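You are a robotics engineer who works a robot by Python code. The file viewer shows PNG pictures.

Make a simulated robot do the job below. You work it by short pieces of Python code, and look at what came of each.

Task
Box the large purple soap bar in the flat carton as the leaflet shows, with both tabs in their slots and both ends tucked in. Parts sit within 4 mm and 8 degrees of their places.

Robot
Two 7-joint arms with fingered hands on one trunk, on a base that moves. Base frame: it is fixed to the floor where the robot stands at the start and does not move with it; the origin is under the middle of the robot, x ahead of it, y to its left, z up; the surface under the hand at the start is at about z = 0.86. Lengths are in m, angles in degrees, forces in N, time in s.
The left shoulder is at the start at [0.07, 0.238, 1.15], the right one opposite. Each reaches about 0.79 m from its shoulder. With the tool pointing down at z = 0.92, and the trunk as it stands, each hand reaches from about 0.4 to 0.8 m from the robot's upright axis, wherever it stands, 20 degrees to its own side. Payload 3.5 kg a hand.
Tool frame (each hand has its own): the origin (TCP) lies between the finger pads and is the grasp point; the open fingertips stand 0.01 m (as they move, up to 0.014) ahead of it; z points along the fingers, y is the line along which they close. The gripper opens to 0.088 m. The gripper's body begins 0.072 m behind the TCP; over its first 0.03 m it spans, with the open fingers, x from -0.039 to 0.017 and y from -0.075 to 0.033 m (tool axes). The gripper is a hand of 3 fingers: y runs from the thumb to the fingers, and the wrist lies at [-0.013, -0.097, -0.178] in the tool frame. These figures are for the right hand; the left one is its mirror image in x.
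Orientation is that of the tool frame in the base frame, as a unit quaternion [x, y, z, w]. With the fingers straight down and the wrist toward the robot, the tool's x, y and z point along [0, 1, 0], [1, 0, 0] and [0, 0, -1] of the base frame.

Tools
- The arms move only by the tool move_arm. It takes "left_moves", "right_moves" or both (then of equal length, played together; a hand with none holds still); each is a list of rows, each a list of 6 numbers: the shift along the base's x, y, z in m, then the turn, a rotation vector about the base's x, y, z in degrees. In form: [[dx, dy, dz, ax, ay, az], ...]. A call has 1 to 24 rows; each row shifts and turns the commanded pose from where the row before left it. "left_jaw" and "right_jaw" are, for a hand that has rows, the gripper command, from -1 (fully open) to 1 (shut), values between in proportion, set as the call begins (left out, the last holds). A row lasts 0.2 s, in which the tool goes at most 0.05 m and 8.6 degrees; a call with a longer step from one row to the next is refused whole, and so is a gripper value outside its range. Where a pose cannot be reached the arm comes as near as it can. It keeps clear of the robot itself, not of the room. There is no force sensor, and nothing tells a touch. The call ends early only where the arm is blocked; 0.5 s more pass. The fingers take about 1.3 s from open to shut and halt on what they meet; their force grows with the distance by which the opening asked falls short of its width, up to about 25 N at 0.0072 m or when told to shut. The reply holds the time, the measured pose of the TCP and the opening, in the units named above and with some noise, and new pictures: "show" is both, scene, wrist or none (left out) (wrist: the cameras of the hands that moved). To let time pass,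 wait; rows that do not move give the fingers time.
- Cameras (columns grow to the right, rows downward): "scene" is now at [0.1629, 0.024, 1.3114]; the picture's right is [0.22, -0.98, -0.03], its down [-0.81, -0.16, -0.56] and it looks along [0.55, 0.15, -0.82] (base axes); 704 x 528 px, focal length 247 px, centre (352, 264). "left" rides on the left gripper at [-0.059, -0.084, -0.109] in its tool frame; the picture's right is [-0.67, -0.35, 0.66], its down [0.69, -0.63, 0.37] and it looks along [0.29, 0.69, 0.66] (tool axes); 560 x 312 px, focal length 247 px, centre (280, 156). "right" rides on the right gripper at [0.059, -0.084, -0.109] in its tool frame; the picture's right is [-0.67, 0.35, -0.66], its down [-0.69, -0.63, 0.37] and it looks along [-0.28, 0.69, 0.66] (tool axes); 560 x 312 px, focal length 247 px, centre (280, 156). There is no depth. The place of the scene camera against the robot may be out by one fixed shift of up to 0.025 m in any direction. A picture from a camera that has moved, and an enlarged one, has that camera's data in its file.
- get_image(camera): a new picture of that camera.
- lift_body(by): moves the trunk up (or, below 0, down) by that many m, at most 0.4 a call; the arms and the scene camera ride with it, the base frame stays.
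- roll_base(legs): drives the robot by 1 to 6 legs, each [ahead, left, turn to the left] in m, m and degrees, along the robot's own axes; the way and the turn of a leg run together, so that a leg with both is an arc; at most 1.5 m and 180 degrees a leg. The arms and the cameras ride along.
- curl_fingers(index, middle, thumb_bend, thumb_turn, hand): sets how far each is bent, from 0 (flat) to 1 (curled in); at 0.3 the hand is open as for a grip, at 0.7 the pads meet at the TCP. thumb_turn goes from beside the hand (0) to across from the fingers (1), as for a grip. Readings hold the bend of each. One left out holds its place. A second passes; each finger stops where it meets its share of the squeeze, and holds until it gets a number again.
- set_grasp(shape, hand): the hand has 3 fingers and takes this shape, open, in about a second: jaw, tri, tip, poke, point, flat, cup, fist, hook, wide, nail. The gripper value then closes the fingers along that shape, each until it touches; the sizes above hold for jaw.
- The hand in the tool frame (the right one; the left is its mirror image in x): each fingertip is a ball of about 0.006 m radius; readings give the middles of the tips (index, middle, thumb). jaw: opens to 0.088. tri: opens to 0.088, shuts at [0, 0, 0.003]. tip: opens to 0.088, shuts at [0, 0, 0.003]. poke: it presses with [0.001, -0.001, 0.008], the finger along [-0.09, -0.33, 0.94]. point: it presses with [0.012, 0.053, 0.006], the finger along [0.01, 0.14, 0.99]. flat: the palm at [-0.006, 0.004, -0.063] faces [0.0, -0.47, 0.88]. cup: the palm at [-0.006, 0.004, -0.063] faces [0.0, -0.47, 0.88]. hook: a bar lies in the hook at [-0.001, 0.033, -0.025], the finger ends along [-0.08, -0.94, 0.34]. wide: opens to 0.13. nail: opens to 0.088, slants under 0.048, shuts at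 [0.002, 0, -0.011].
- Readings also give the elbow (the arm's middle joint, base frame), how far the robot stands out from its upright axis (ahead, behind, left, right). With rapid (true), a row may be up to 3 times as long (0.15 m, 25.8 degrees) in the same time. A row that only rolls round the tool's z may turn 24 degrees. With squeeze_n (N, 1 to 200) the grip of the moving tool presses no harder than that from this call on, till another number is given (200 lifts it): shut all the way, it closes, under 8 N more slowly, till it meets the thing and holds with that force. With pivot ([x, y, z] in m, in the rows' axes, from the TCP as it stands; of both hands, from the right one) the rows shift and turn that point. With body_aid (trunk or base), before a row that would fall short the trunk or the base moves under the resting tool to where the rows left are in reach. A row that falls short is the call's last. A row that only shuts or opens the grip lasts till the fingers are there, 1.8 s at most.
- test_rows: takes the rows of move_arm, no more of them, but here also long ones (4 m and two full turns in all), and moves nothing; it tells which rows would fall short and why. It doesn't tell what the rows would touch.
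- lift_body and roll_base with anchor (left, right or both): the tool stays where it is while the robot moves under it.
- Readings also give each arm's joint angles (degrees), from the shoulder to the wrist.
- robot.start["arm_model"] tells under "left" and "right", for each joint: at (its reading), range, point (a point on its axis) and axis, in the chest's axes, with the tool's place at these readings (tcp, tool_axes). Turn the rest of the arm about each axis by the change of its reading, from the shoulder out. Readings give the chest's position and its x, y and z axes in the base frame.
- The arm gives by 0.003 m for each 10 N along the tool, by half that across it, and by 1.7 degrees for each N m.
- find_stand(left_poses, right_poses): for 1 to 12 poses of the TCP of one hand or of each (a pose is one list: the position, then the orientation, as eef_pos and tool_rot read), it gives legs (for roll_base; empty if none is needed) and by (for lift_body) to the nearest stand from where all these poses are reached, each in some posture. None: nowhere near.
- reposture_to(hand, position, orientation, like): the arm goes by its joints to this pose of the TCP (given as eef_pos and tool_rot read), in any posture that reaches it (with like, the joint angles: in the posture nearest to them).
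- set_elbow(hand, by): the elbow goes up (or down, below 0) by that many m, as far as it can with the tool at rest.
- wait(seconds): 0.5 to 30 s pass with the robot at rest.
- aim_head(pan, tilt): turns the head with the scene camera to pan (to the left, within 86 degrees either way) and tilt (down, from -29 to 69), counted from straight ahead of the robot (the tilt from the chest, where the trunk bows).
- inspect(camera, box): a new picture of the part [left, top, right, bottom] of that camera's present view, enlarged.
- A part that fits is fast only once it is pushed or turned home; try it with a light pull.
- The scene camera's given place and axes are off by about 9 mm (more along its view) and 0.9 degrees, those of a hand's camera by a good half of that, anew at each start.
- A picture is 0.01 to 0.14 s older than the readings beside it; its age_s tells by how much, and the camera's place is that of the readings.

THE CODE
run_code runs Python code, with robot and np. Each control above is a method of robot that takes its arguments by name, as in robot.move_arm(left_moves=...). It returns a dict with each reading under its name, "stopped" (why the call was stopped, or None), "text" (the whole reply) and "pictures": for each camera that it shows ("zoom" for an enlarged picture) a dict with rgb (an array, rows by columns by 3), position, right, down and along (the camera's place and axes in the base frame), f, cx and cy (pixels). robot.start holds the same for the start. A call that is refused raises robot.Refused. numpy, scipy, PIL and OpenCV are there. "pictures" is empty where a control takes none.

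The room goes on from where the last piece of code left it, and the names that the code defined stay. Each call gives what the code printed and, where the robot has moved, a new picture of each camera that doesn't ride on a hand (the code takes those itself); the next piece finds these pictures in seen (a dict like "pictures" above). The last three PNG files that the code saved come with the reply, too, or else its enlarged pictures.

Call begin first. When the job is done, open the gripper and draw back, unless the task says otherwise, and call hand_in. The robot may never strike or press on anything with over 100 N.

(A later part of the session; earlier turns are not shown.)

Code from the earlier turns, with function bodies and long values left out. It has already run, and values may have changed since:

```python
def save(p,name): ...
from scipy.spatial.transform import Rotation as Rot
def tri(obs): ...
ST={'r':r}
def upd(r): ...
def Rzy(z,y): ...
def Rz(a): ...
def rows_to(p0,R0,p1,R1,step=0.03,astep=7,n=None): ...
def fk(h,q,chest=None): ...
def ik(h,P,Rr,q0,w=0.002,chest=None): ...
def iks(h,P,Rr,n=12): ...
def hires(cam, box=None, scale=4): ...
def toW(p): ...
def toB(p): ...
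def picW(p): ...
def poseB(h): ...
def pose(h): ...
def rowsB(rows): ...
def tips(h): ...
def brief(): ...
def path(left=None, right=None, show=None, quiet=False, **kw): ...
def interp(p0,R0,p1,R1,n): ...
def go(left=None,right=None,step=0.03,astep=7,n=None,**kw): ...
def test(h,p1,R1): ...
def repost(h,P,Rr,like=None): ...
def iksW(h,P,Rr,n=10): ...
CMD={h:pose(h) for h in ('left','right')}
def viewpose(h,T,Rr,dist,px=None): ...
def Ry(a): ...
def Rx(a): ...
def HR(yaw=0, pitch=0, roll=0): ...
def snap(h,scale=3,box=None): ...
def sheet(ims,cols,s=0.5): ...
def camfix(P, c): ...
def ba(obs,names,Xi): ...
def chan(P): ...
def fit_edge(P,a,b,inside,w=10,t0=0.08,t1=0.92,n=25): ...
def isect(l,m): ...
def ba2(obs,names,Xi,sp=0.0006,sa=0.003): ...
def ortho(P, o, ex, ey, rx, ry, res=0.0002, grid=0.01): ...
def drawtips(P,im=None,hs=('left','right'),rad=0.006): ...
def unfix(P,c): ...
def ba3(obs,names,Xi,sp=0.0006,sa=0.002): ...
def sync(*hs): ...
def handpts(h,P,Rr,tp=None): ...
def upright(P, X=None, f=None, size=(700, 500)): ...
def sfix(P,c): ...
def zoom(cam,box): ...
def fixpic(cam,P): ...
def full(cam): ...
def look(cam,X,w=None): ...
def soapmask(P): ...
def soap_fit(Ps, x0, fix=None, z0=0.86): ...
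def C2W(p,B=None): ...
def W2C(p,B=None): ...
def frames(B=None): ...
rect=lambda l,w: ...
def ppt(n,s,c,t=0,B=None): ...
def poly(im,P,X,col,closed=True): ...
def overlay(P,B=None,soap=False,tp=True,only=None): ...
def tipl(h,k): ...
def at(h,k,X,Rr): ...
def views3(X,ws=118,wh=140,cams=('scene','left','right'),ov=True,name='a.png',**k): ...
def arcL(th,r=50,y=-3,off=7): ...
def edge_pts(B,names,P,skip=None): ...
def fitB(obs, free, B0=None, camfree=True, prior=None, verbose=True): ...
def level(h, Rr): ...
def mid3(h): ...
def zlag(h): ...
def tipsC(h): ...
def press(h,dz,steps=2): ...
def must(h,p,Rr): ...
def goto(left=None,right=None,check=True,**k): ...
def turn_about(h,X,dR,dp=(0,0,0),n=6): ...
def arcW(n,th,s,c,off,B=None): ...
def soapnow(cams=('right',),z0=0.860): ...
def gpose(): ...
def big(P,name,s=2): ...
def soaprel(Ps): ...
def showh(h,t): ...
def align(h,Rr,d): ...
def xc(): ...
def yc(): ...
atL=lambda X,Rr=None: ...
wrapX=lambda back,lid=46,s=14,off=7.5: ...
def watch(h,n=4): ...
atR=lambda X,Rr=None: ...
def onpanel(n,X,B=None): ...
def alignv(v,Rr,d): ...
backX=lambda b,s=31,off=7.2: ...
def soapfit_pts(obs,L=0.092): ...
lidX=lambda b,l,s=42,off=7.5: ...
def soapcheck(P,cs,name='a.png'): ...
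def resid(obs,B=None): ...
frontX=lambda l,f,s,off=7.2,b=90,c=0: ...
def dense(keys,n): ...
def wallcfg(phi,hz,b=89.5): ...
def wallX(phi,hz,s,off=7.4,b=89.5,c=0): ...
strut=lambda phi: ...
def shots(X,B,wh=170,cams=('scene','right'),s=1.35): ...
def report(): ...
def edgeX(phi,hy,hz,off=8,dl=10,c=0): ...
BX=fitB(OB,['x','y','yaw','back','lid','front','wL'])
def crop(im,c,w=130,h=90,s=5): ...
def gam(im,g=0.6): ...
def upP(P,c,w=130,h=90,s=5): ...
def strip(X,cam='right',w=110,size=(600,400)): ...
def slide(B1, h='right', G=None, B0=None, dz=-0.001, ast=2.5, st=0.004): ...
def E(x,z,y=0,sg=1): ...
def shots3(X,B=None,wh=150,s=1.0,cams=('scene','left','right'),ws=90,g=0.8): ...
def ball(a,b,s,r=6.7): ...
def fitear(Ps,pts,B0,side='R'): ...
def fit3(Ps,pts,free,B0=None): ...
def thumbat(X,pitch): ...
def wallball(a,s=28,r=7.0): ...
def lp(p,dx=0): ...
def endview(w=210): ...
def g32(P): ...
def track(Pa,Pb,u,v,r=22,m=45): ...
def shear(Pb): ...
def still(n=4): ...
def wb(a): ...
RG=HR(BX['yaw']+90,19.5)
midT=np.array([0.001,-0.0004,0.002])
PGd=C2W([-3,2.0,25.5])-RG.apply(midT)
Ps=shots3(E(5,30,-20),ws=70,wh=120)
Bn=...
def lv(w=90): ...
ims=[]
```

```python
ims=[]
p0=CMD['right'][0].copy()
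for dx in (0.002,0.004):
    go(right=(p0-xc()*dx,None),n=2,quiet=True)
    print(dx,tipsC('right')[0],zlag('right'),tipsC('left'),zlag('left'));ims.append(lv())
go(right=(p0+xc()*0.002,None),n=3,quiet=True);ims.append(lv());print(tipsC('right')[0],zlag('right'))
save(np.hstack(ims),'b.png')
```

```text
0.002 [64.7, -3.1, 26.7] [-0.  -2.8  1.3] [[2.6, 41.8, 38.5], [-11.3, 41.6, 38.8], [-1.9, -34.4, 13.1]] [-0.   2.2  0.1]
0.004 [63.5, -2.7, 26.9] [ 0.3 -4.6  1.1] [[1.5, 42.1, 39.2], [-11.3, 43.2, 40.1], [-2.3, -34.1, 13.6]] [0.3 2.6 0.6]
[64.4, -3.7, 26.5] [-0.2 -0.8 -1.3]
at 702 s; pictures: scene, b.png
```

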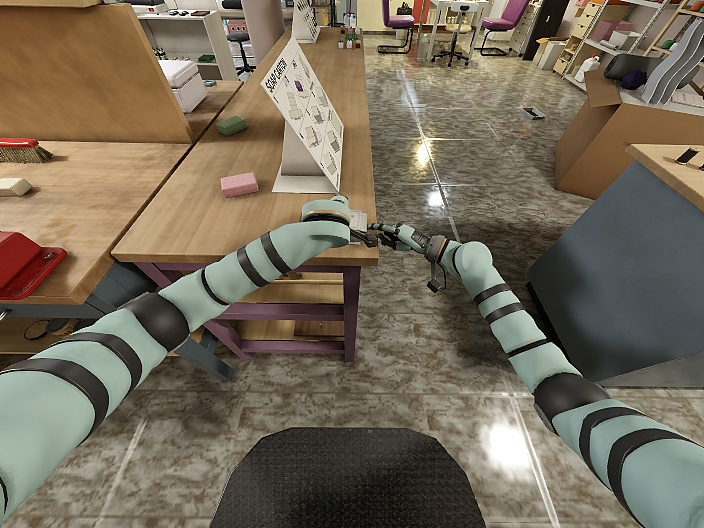

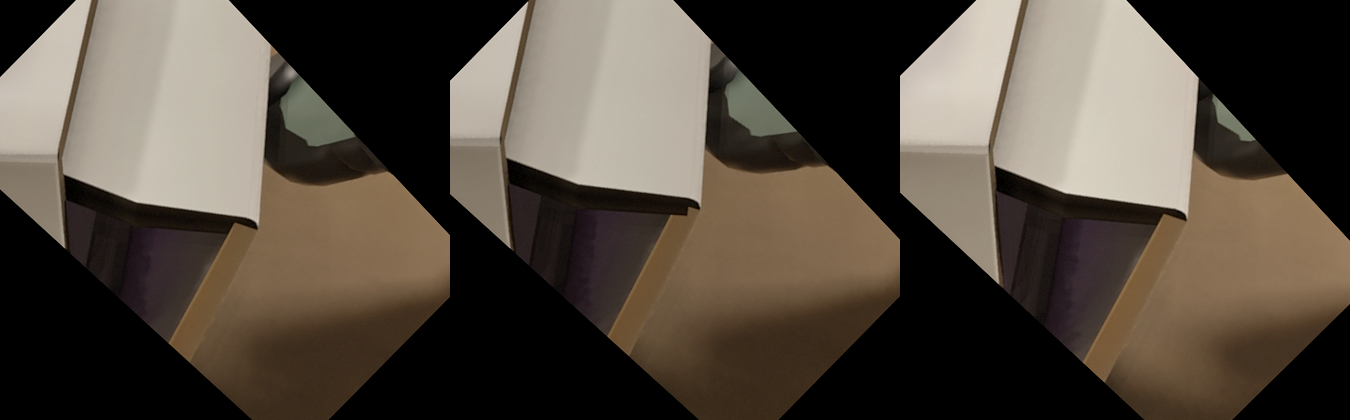

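```python
go(right=(CMD['right'][0]+xc()*0.02+[0,0,-0.006],None),n=8,quiet=True)
go(right=(CMD['right'][0]+xc()*0.04,None),n=3,quiet=True);sync('right')
RR=HR(75,0)
goto(right=atR(C2W([100,-45,70]),HR(70,15)))
t=atR(C2W([24,-46,45]));showh('right',t);showh('left',CMD['left'])
goto(right=t,step=0.015);brief()
Ps=shots3(C2W([25,-35,15]),ws=100,wh=200)
```

```text
right err mm [-0.4  1.3 -1. ]
{'idx': [25.0, -45.0, 45.0], 'mid': [85.0, -39.0, 93.0], 'thb': [49.0, -54.0, 68.0], 'cam': [147.0, -121.0, 154.0], 'wrist': [175.0, -54.0, 223.0], 'b1': [160.0, -24.0, 135.0], 'b2': [147.0, -78.0, 135.0]}
{'idx': [7.0, 42.0, 38.0], 'mid': [-8.0, 42.0, 38.0], 'thb': [2.0, -36.0, 12.0], 'cam': [62.0, -113.0, 102.0], 'wrist': [-9.0, -149.0, 163.0], 'b1': [-36.0, -100.0, 88.0], 'b2': [20.0, -99.0, 88.0]}
right err mm [-1.2 -0.5  0.8]
left [ 0.024  -0.142   0.8885] z [ 0.33 -0.   -0.94] y [ 0.94 -0.03  0.33] w 0.0699 q [54, 20, -46, 94, 28, -93, 87]
right [-0.0257 -0.2169  0.906 ] z [-0.    0.01 -1.  ] y [0.26 0.97 0.01] w 0.0 q [67, 40, -49, 86, 105, -76, -4]
t 710.9 stopped None
at 711 s; pictures: scene, a.png
```

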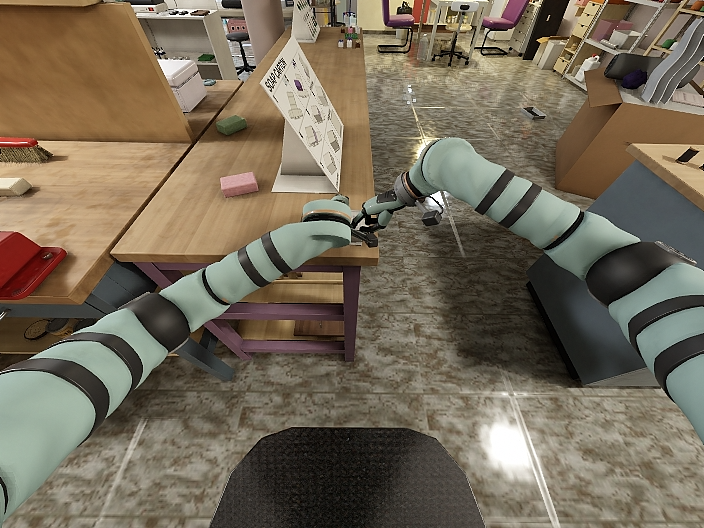

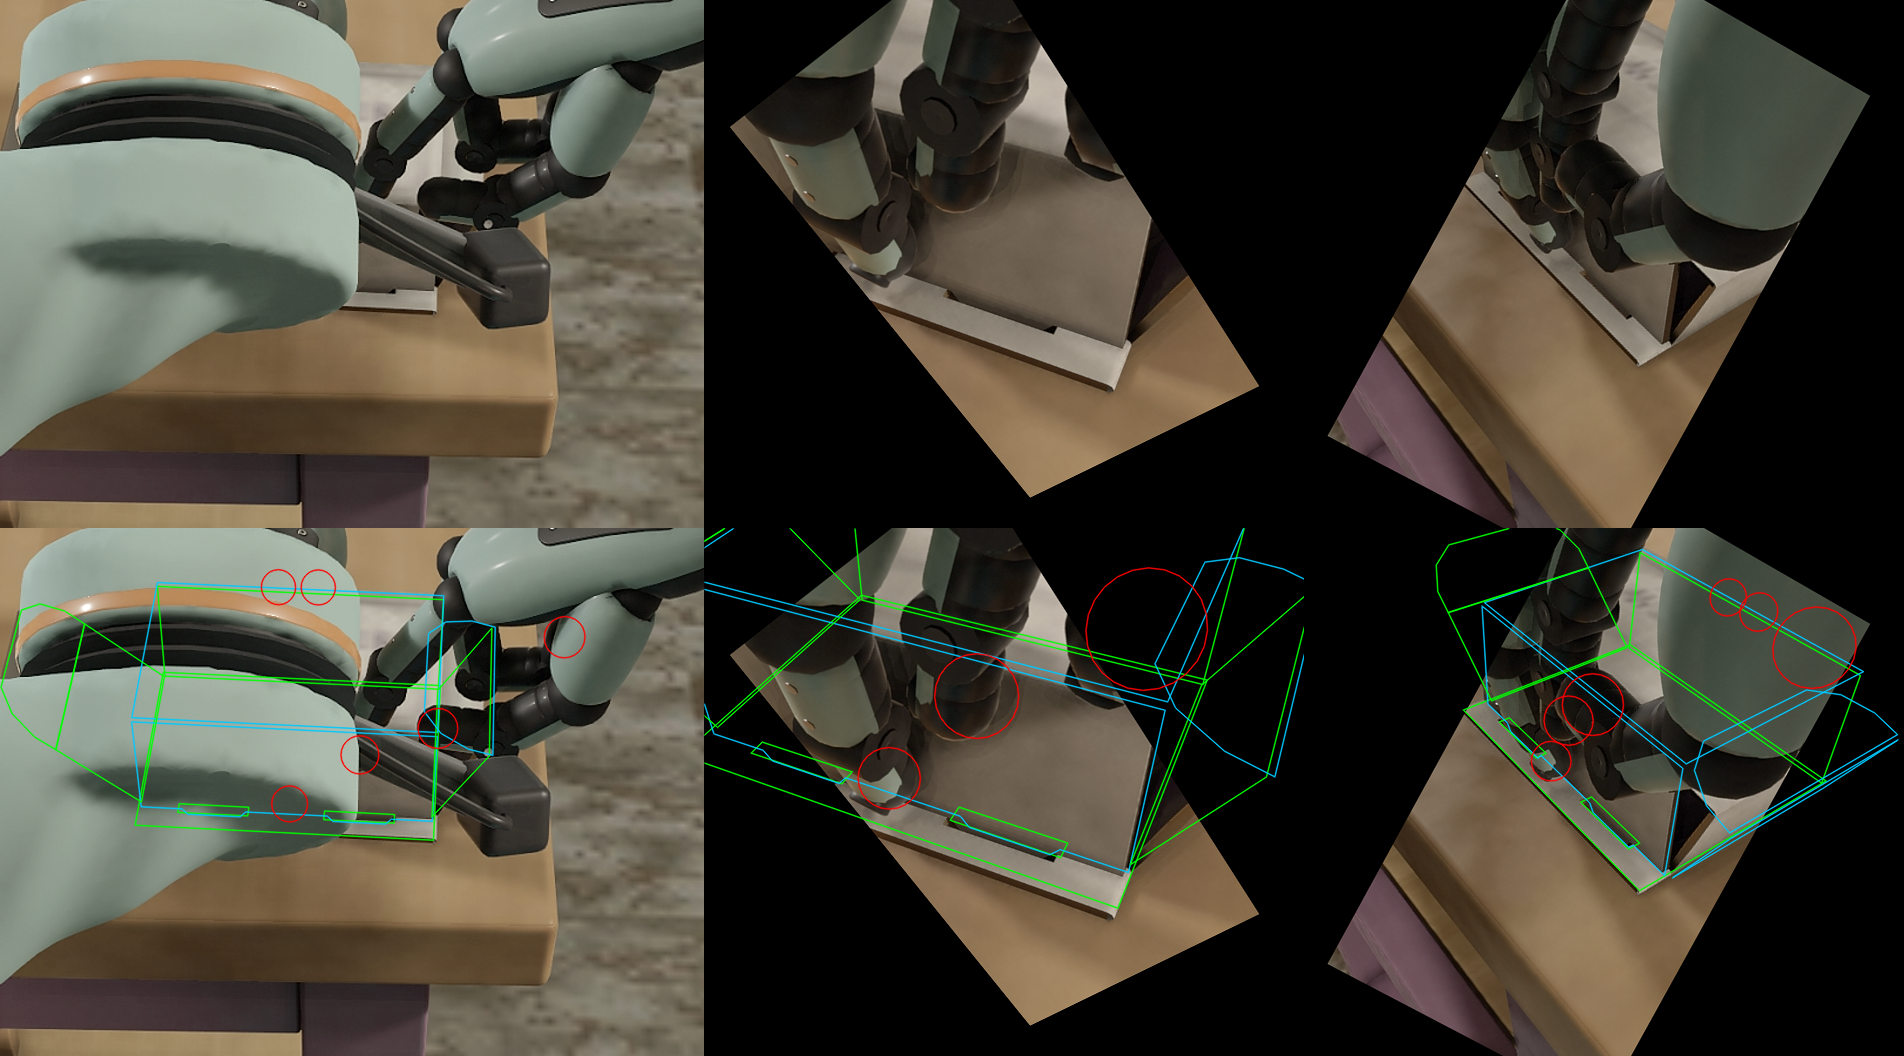

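```python
Bn=fit3(Ps,{'scene':[('base',-42,50.7,1,436,311)],'left':[('base',-42,50.7,1,1113,385),('front',38,50,-1,1123,346)],'right':[('base',-42,50.7,1,1640,361),('base',-42,-50.7,1,1466,183)]},['x','y','yaw'],dict(BX,back=85,lid=95.3,front=85))
BX.update(Bn)
goto(right=atR(C2W([23,-42,20])),step=0.006)
goto(right=atR(C2W([23,-40.3,12])),step=0.003);print(tipsC('right'),zlag('right'))
press('right',0.0075,steps=3)
Ps=shots3(C2W([25,-35,10]),ws=100,wh=130)
```

```text
{'x': 0.0247, 'y': -0.1409, 'yaw': -92.9, 'back': 85.0, 'lid': 95.3, 'front': 85.0, 'wR': 60.4, 'tR': 104.0, 'wL': 41.8, 'tL': -0.7} cam [-0.1  0.3 -0.1  0.4 -0.5  0.2 -0.2  0.1  0. ] rms 1.27 max 3.3
right err mm [ 1.7  0.4 -0.4]
right err mm [ 1.4 -0.5  1.9]
[[24.6, -38.0, 13.5], [85.7, -32.2, 64.2], [48.5, -47.5, 36.4]] [ 1.4 -0.5  1.9]
right lag [ 1.7 -0.5  4.2] [[24.5, -37.6, 13.6], [86.0, -31.9, 63.9], [48.6, -47.1, 36.4]]
right lag [ 1.  -1.   6.6] [[25.1, -38.3, 13.7], [85.8, -33.2, 62.2], [49.2, -48.0, 36.3]]
right lag [-0.  -2.   9.3] [[26.2, -39.2, 14.4], [87.3, -33.5, 63.3], [50.5, -49.0, 36.8]]
at 718 s; pictures: scene, a.png
```

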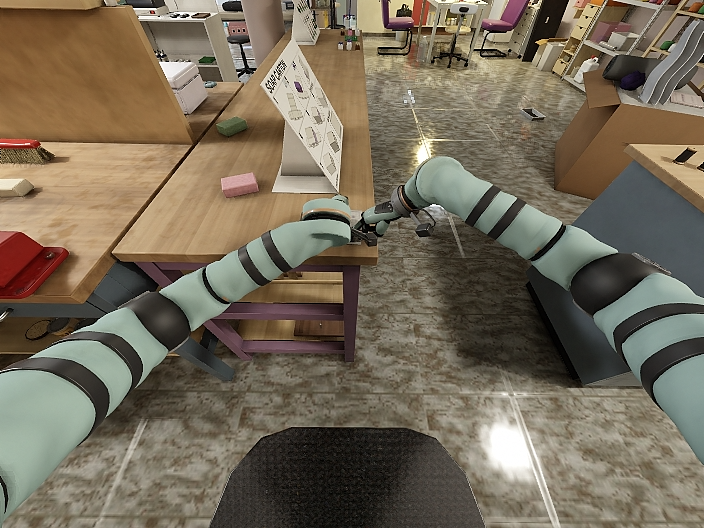

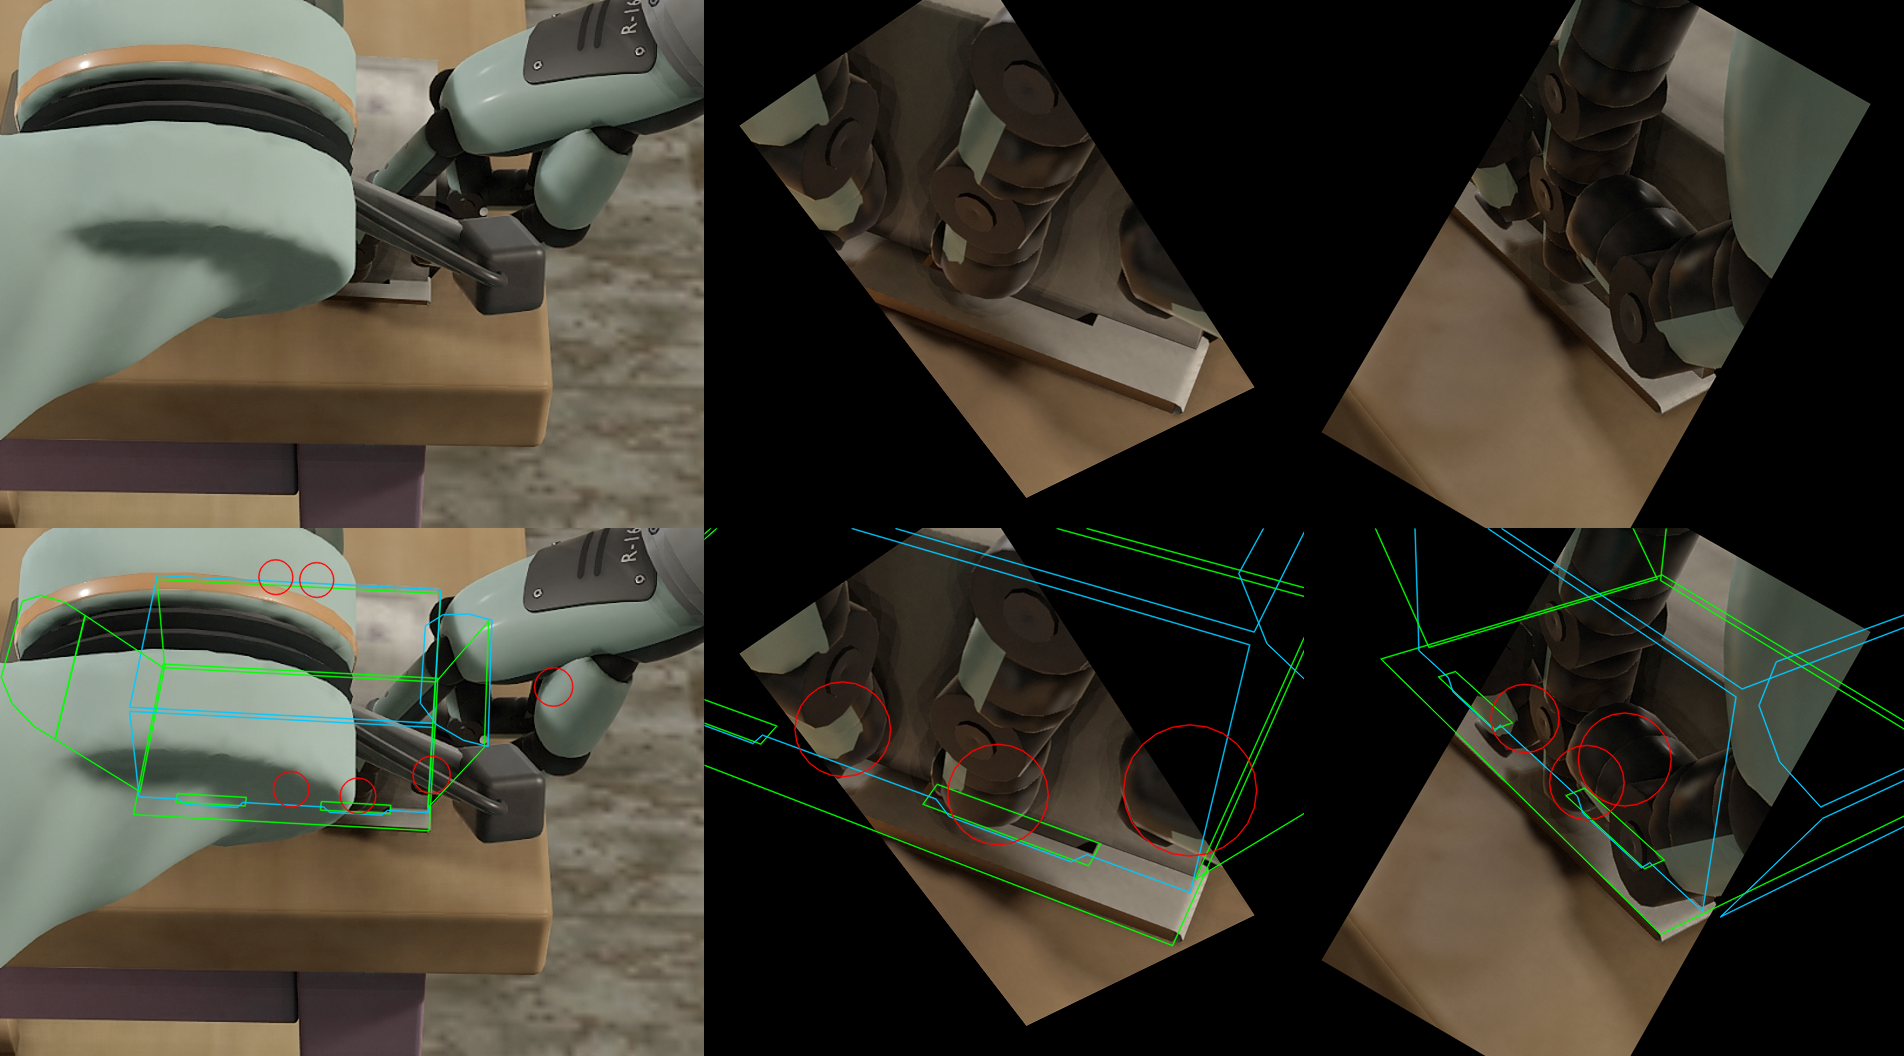

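```python
go(right=(CMD['right'][0]+[0,0,0.011],None),n=3,quiet=True);print(tipsC('right'),zlag('right'),tipsC('left'),zlag('left'))
Ps=shots3(C2W([55,-25,40]),ws=118,wh=300,g=0.6)
```

```text
[[23.8, -38.8, 16.0], [82.6, -31.4, 60.4], [47.9, -48.3, 38.8]] [0.5 0.3 0.7] [[3.8, 41.9, 38.8], [-11.4, 41.5, 39.5], [-0.5, -34.5, 12.6]] [-0.1  1.9  0.8]
at 719 s; pictures: scene, a.png
```

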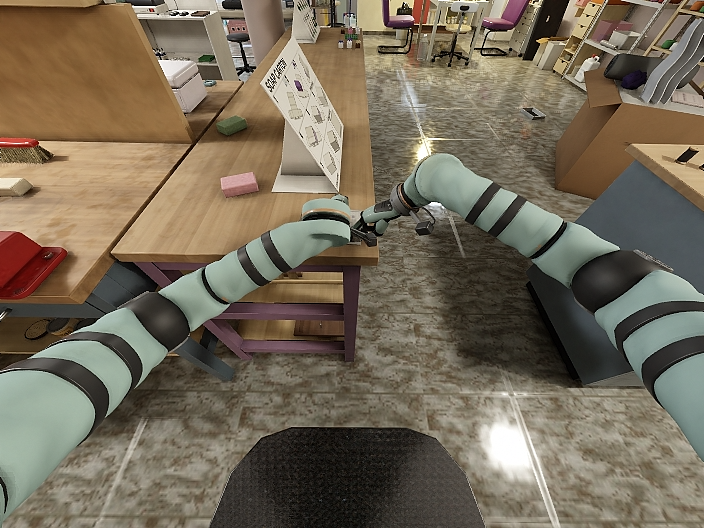

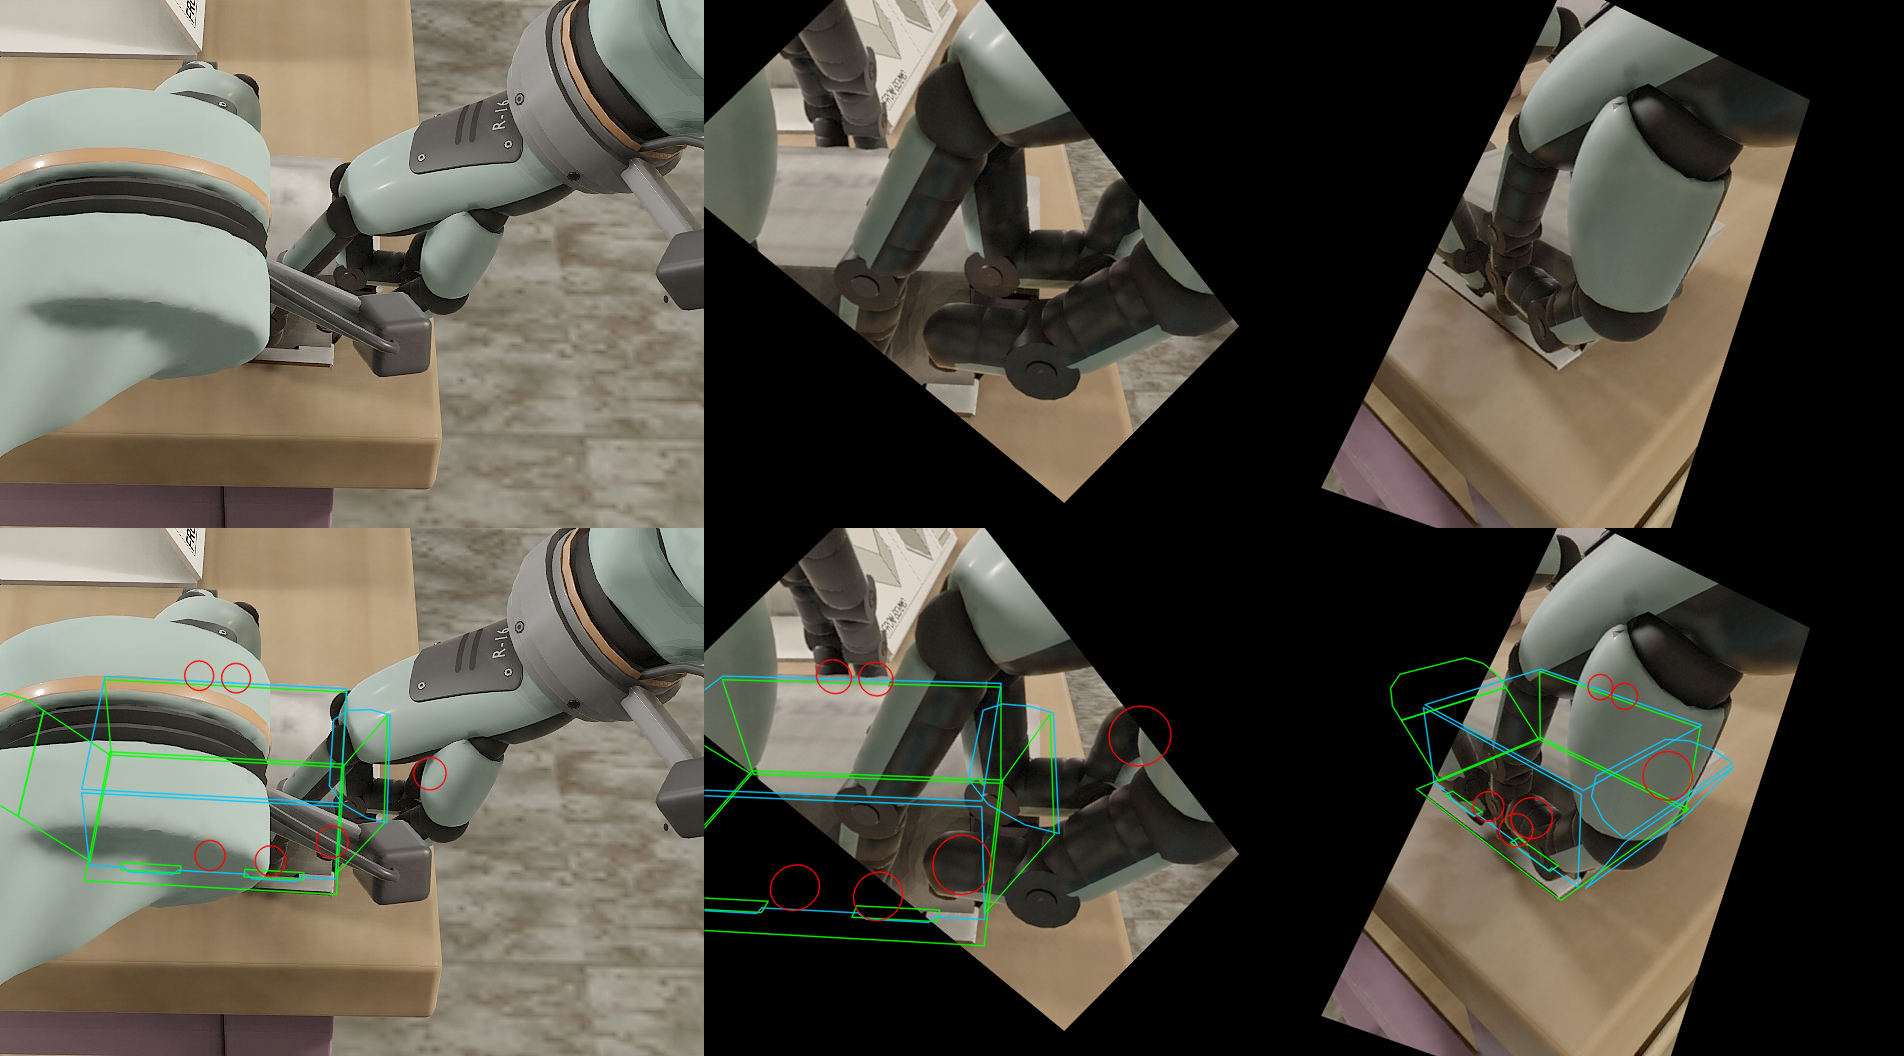

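```python
go(right=(CMD['right'][0]+[0,0,0.015]-yc()*0.012,None),n=4,quiet=True);sync('right')
RR=HR(47,17)
t=atR(C2W([26,-48,24]));showh('right',t)
goto(right=t,step=0.008,astep=4)
goto(right=atR(C2W([22,-41.5,14])),step=0.003);print(tipsC('right'),zlag('right'))
Ps=shots3(C2W([30,-35,15]),ws=100,wh=200,g=0.6)
```

```text
{'idx': [28.0, -47.0, 24.0], 'mid': [92.0, -78.0, 54.0], 'thb': [49.0, -70.0, 38.0], 'cam': [120.0, -189.0, 89.0], 'wrist': [191.0, -154.0, 151.0], 'b1': [173.0, -104.0, 73.0], 'b2': [136.0, -147.0, 73.0]}
right err mm [ 1.8 -0.1  0.1]
right err mm [ 1.   0.6 -1.3]
[[22.7, -40.1, 12.3], [87.0, -70.6, 42.2], [43.6, -63.4, 26.6]] [ 1.   0.6 -1.3]
at 726 s; pictures: scene, a.png
```

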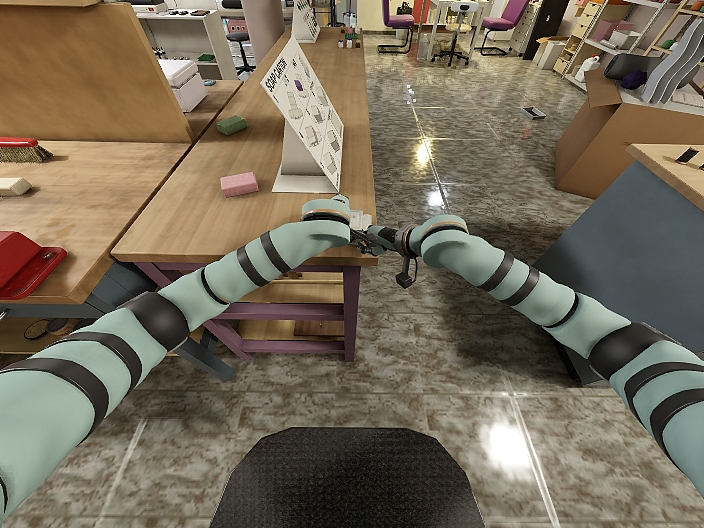

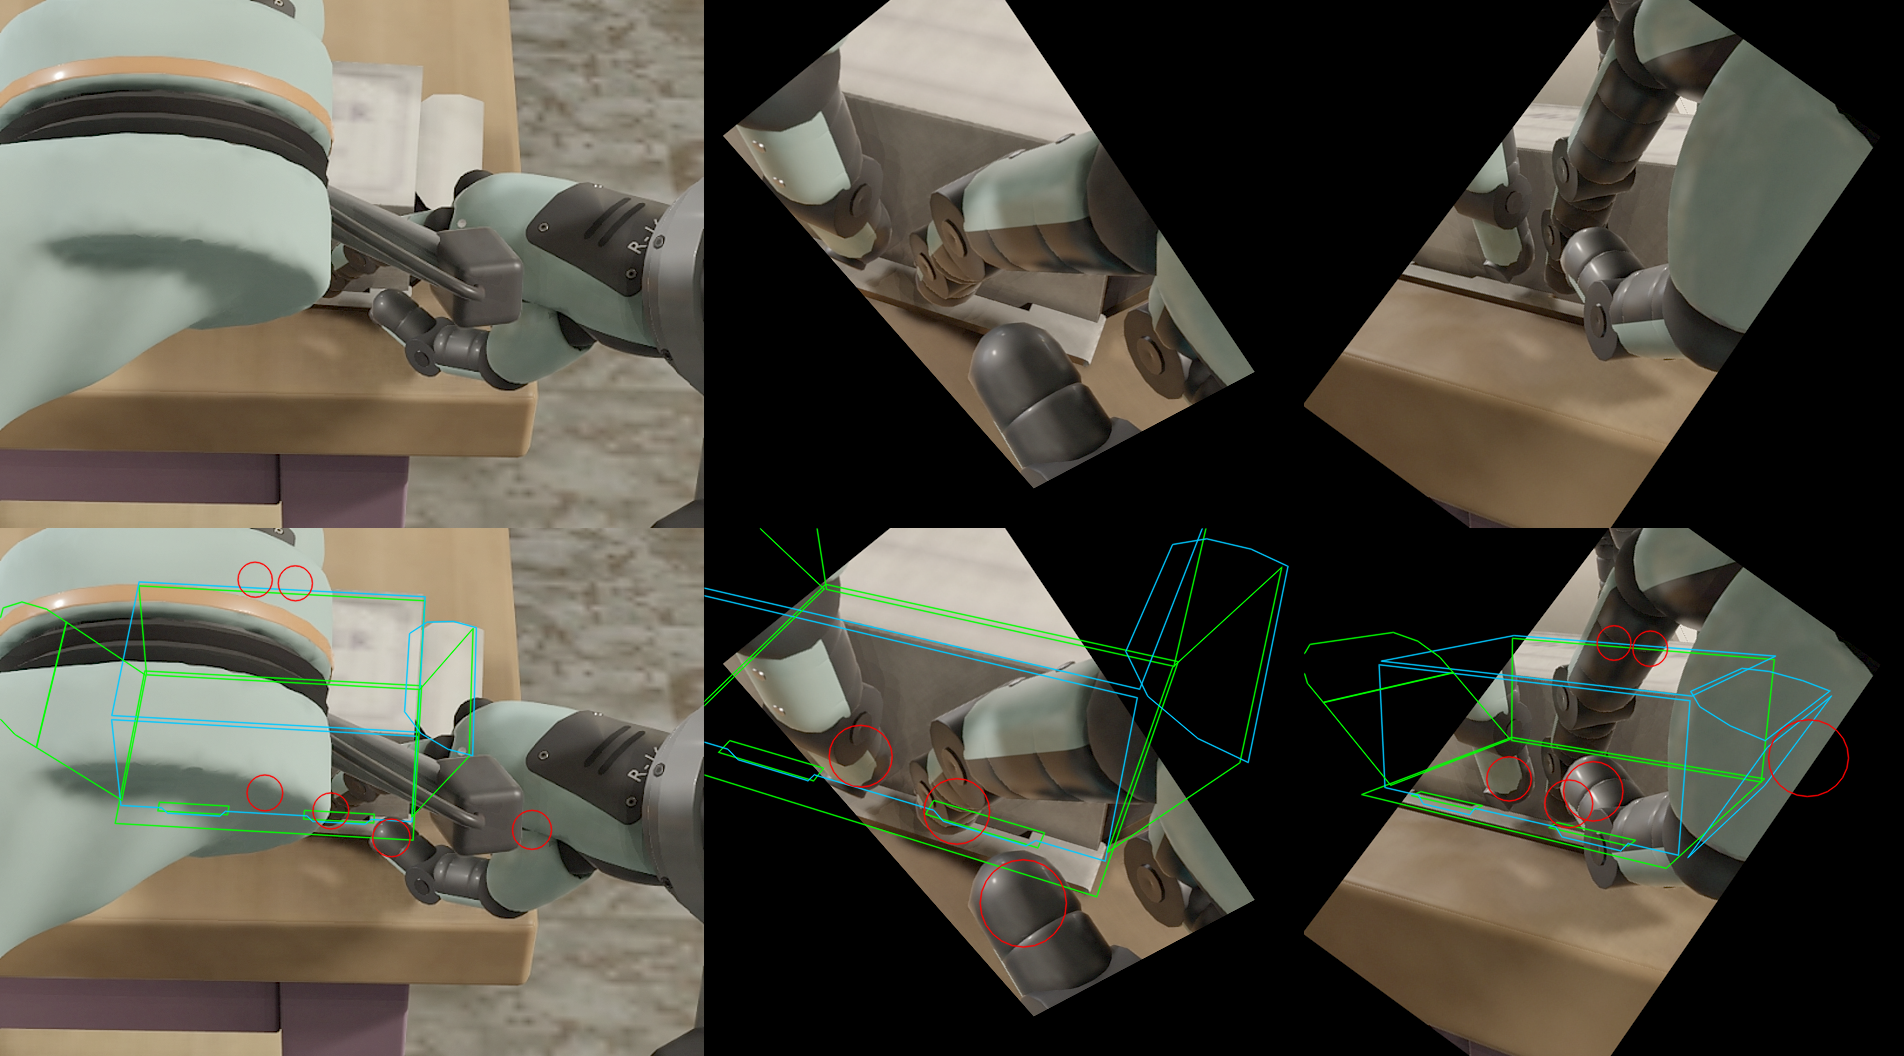

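```python
def tabview(cam='left',X=None,w=110,size=(600,420),f=1500):
    X=C2W([18,-35,8]) if X is None else X
    return gam(upright(look(cam,X,w),X,size=size,f=f)['rgb'],0.55)
ims=[]
go(right=(CMD['right'][0]+yc()*0.0008,None),n=1,quiet=True)
for i in range(4):
    go(right=(CMD['right'][0]+[0,0,-0.0025],None),n=2,quiet=True);print(tipsC('right')[0],zlag('right'),tipsC('left'),zlag('left'))
    if i>0: ims.append(np.vstack([tabview('left'),tabview('right')]))
save(np.hstack(ims),'b.png')
```

```text
[22.0, -39.6, 10.8] [ 0.8  1.3 -0.3] [[4.3, 41.9, 39.2], [-9.8, 41.5, 40.2], [-0.0, -34.7, 13.4]] [-0.1  1.8  1.2]
[23.1, -39.2, 9.1] [1.1 0.1 0.5] [[4.3, 41.9, 39.2], [-9.8, 41.5, 40.2], [-0.0, -34.7, 13.4]] [-0.1  1.8  1.2]
[22.2, -40.3, 7.9] [ 0.  -0.2  0.7] [[4.3, 41.8, 39.3], [-9.8, 41.4, 40.3], [0.0, -34.8, 13.5]] [-0.2  1.8  1.3]
[21.3, -39.6, 7.8] [ 0.9 -0.   1.7] [[4.3, 41.8, 39.3], [-9.8, 41.4, 40.3], [0.0, -34.8, 13.5]] [-0.2  1.8  1.3]
at 729 s; pictures: scene, b.png
```

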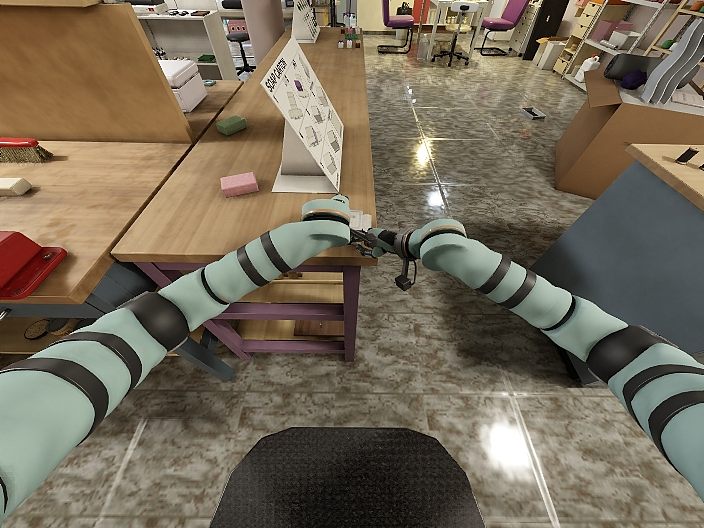

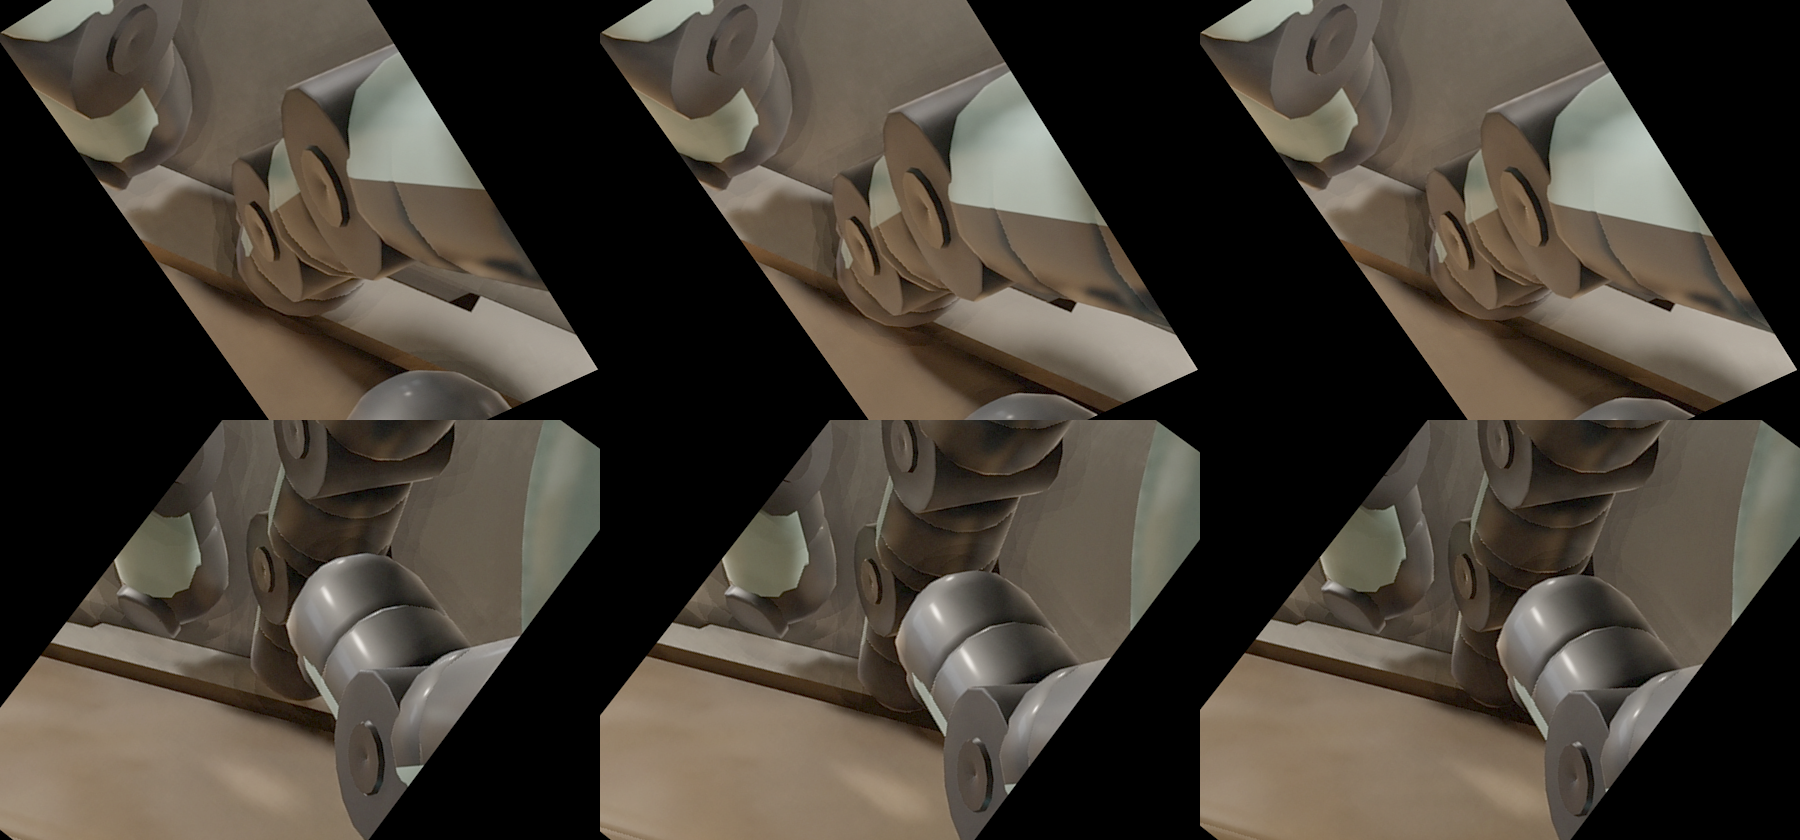

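```python
go(right=(CMD['right'][0]+[0,0,-0.003],None),n=2,quiet=True);print(tipsC('right')[0],zlag('right'))
go(left=(None,None),n=2,left_jaw=1.0,squeeze_n=25,quiet=True)
sync('left');pL0,RL0=CMD['left'];piv=C2W([0,40,38])
def liftL(dz):
    Q=Rot.from_rotvec(-xc()*dz/76.0);return (piv+Q.apply(pL0-piv),Q*RL0)
print(W2C(liftL(5)[0])-W2C(pL0))
ims=[]
for dz in (2,4,6):
    path(left=[liftL(dz-1),liftL(dz)],quiet=True);print(dz,tipsC('right')[0],zlag('right'),tipsC('left'),zlag('left'))
    ims.append(np.vstack([tabview('left'),tabview('right')]))
save(np.hstack(ims),'b.png')
```

```text
[20.2, -39.3, 6.2] [0.9 0.4 2.8]
[ 0.     -0.5942  2.5417]
2 [20.8, -39.9, 6.8] [0.9 1.1 3.8] [[3.0, 42.1, 36.2], [-12.3, 41.8, 35.6], [-0.7, -34.2, 12.7]] [ 0.5 -0.  -1.4]
4 [21.6, -40.0, 6.9] [1.  1.7 4. ] [[2.1, 42.5, 35.3], [-12.5, 42.0, 35.0], [1.0, -34.6, 13.9]] [ 0.8 -0.  -2. ]
6 [21.7, -40.0, 6.9] [1.  1.6 4. ] [[2.4, 43.0, 34.9], [-10.6, 43.0, 36.7], [-0.8, -34.7, 14.2]] [ 1.3 -0.3 -2.8]
at 733 s; pictures: scene, b.png
```

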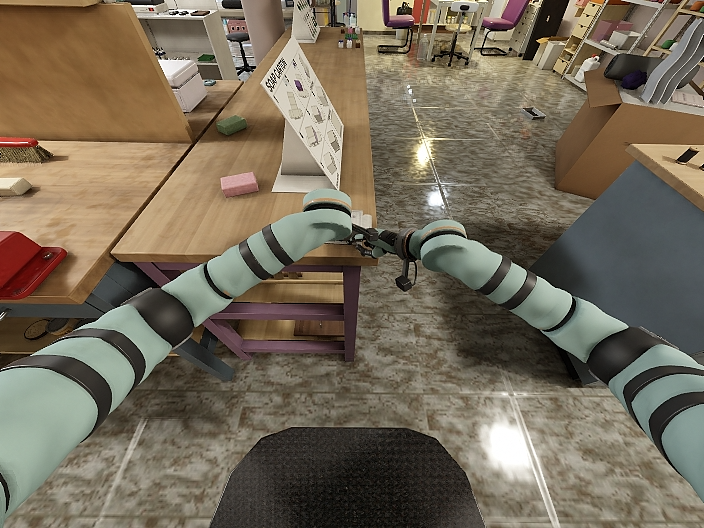

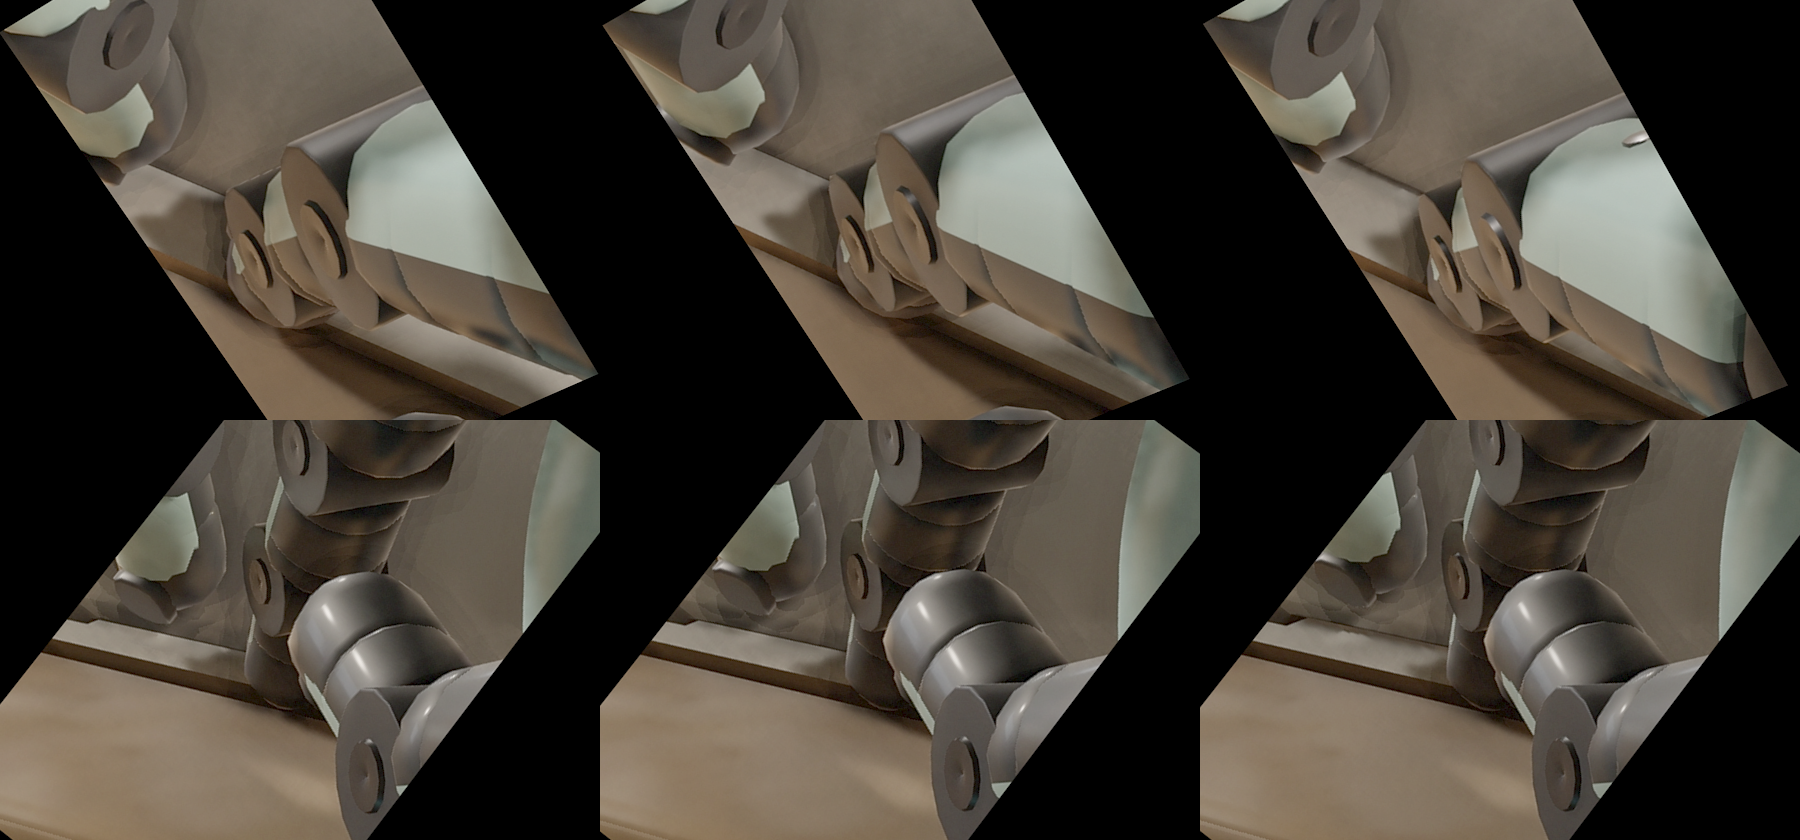

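```python
def foot(): return np.vstack([tabview('right',C2W([-10,-35,5]),w=90,size=(600,330),f=2400),tabview('left',C2W([8,-35,5]),w=90,size=(600,330),f=2400)])
ims=[foot()]
for dz in (8,10):
    path(left=[liftL(dz-1),liftL(dz)],quiet=True);print(dz,tipsC('right')[0],zlag('right'),tipsC('left'),zlag('left'))
    ims.append(foot())
save(np.hstack(ims),'b.png')
```

```text
8 [22.4, -38.9, 5.2] [ 1.6 -0.1  2.5] [[5.6, 38.4, 36.8], [-10.2, 37.1, 37.8], [1.3, -31.9, 21.7]] [ 0.7 -2.   0. ]
10 [21.9, -37.9, 6.5] [3.4 0.1 2.9] [[5.7, 38.6, 35.8], [-9.4, 39.8, 36.7], [1.5, -32.1, 22.6]] [ 0.9 -2.2 -1. ]
at 736 s; pictures: scene, b.png
```

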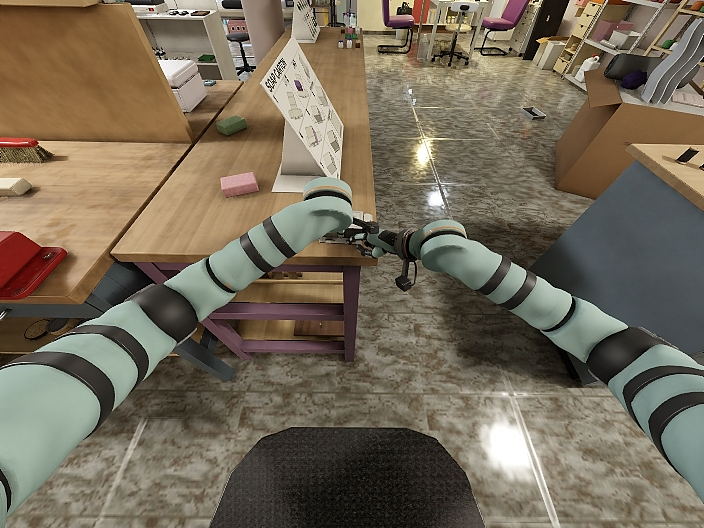

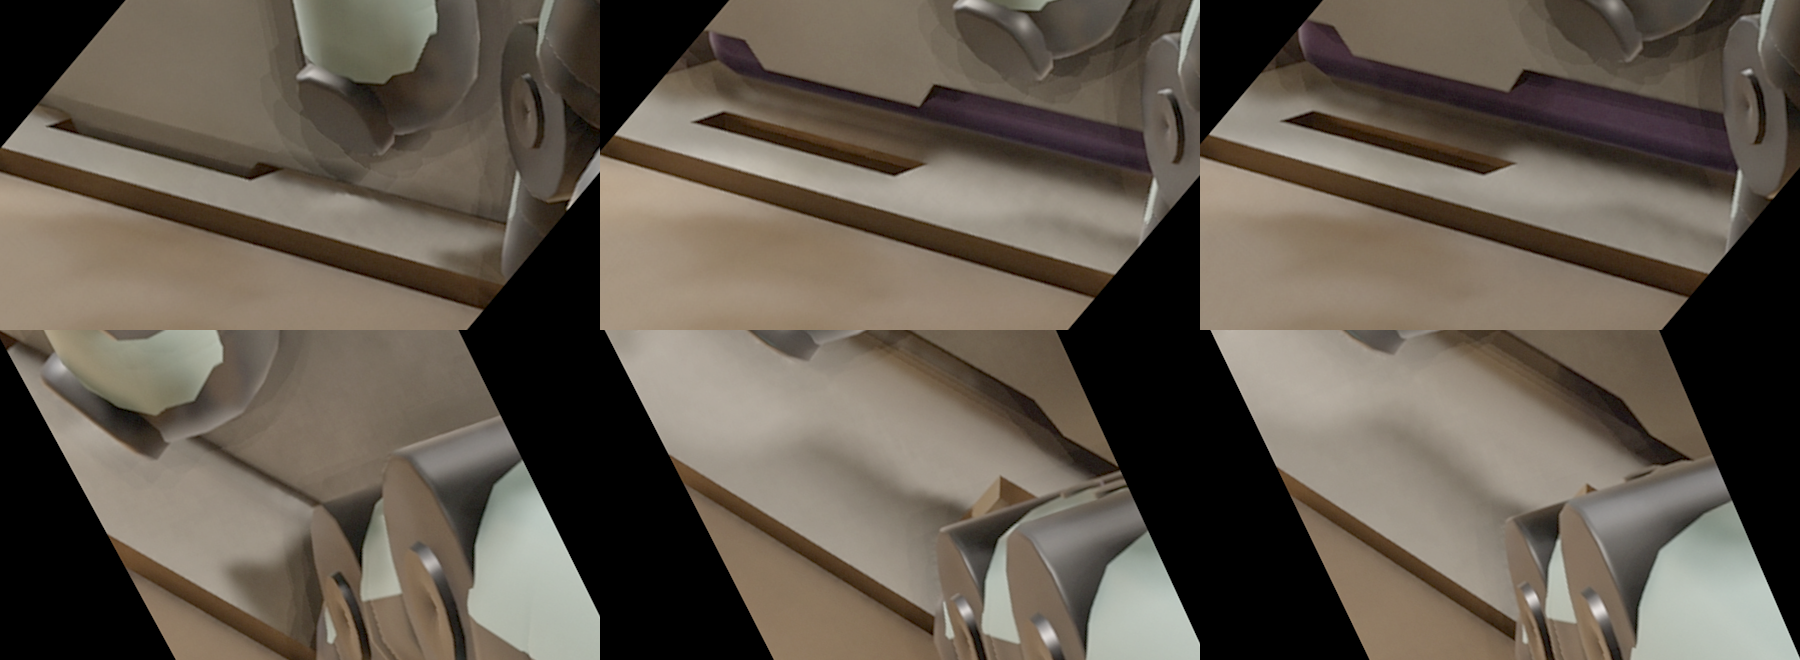

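```python
go(left=(None,None),n=3,left_jaw=1.0,squeeze_n=8,quiet=True)
path(left=[liftL(z) for z in (8.5,7,5.5,4,3,2)],quiet=True);print(tipsC('left'),zlag('left'))
go(right=(CMD['right'][0]+[0,0,0.008]-yc()*0.002,None),n=3,quiet=True)
go(right=(CMD['right'][0]+[0,0,0.01]-yc()*0.01+xc()*0.03,None),n=3,quiet=True);sync('right')
goto(right=atR(C2W([100,-40,60]),HR(70,10)),step=0.015)
RR=HR(BX['yaw']+180-5,5)
t=atR(C2W([41,-12,66]));showh('right',t);goto(right=t,step=0.015);brief()
Ps=shots3(C2W([50,-10,25]),ws=100,wh=260,g=0.7)
```

```text
[[5.6, 38.8, 38.3], [-9.9, 39.5, 37.3], [1.1, -32.7, 15.0]] [-0.  -2.   0.5]
right err mm [-1.3  2.4 -1.4]
{'idx': [41.0, -11.0, 66.0], 'mid': [104.0, 2.0, 109.0], 'thb': [69.0, -17.0, 86.0], 'cam': [182.0, -72.0, 163.0], 'wrist': [207.0, -1.0, 230.0], 'b1': [180.0, 27.0, 145.0], 'b2': [175.0, -29.0, 145.0]}
right err mm [ 0.9 -0.2 -1.7]
left [ 0.0265 -0.1427  0.8888] z [ 0.31  0.   -0.95] y [ 0.95 -0.03  0.31] w 0.0629 q [55, 20, -45, 93, 30, -94, 86]
right [ 0.0163 -0.2349  0.9199] z [ 0.    0.08 -1.  ] y [0.13 0.99 0.08] w 0.0002 q [71, 38, -49, 70, 120, -78, -24]
t 746.9 stopped None
at 747 s; pictures: scene, a.png
```

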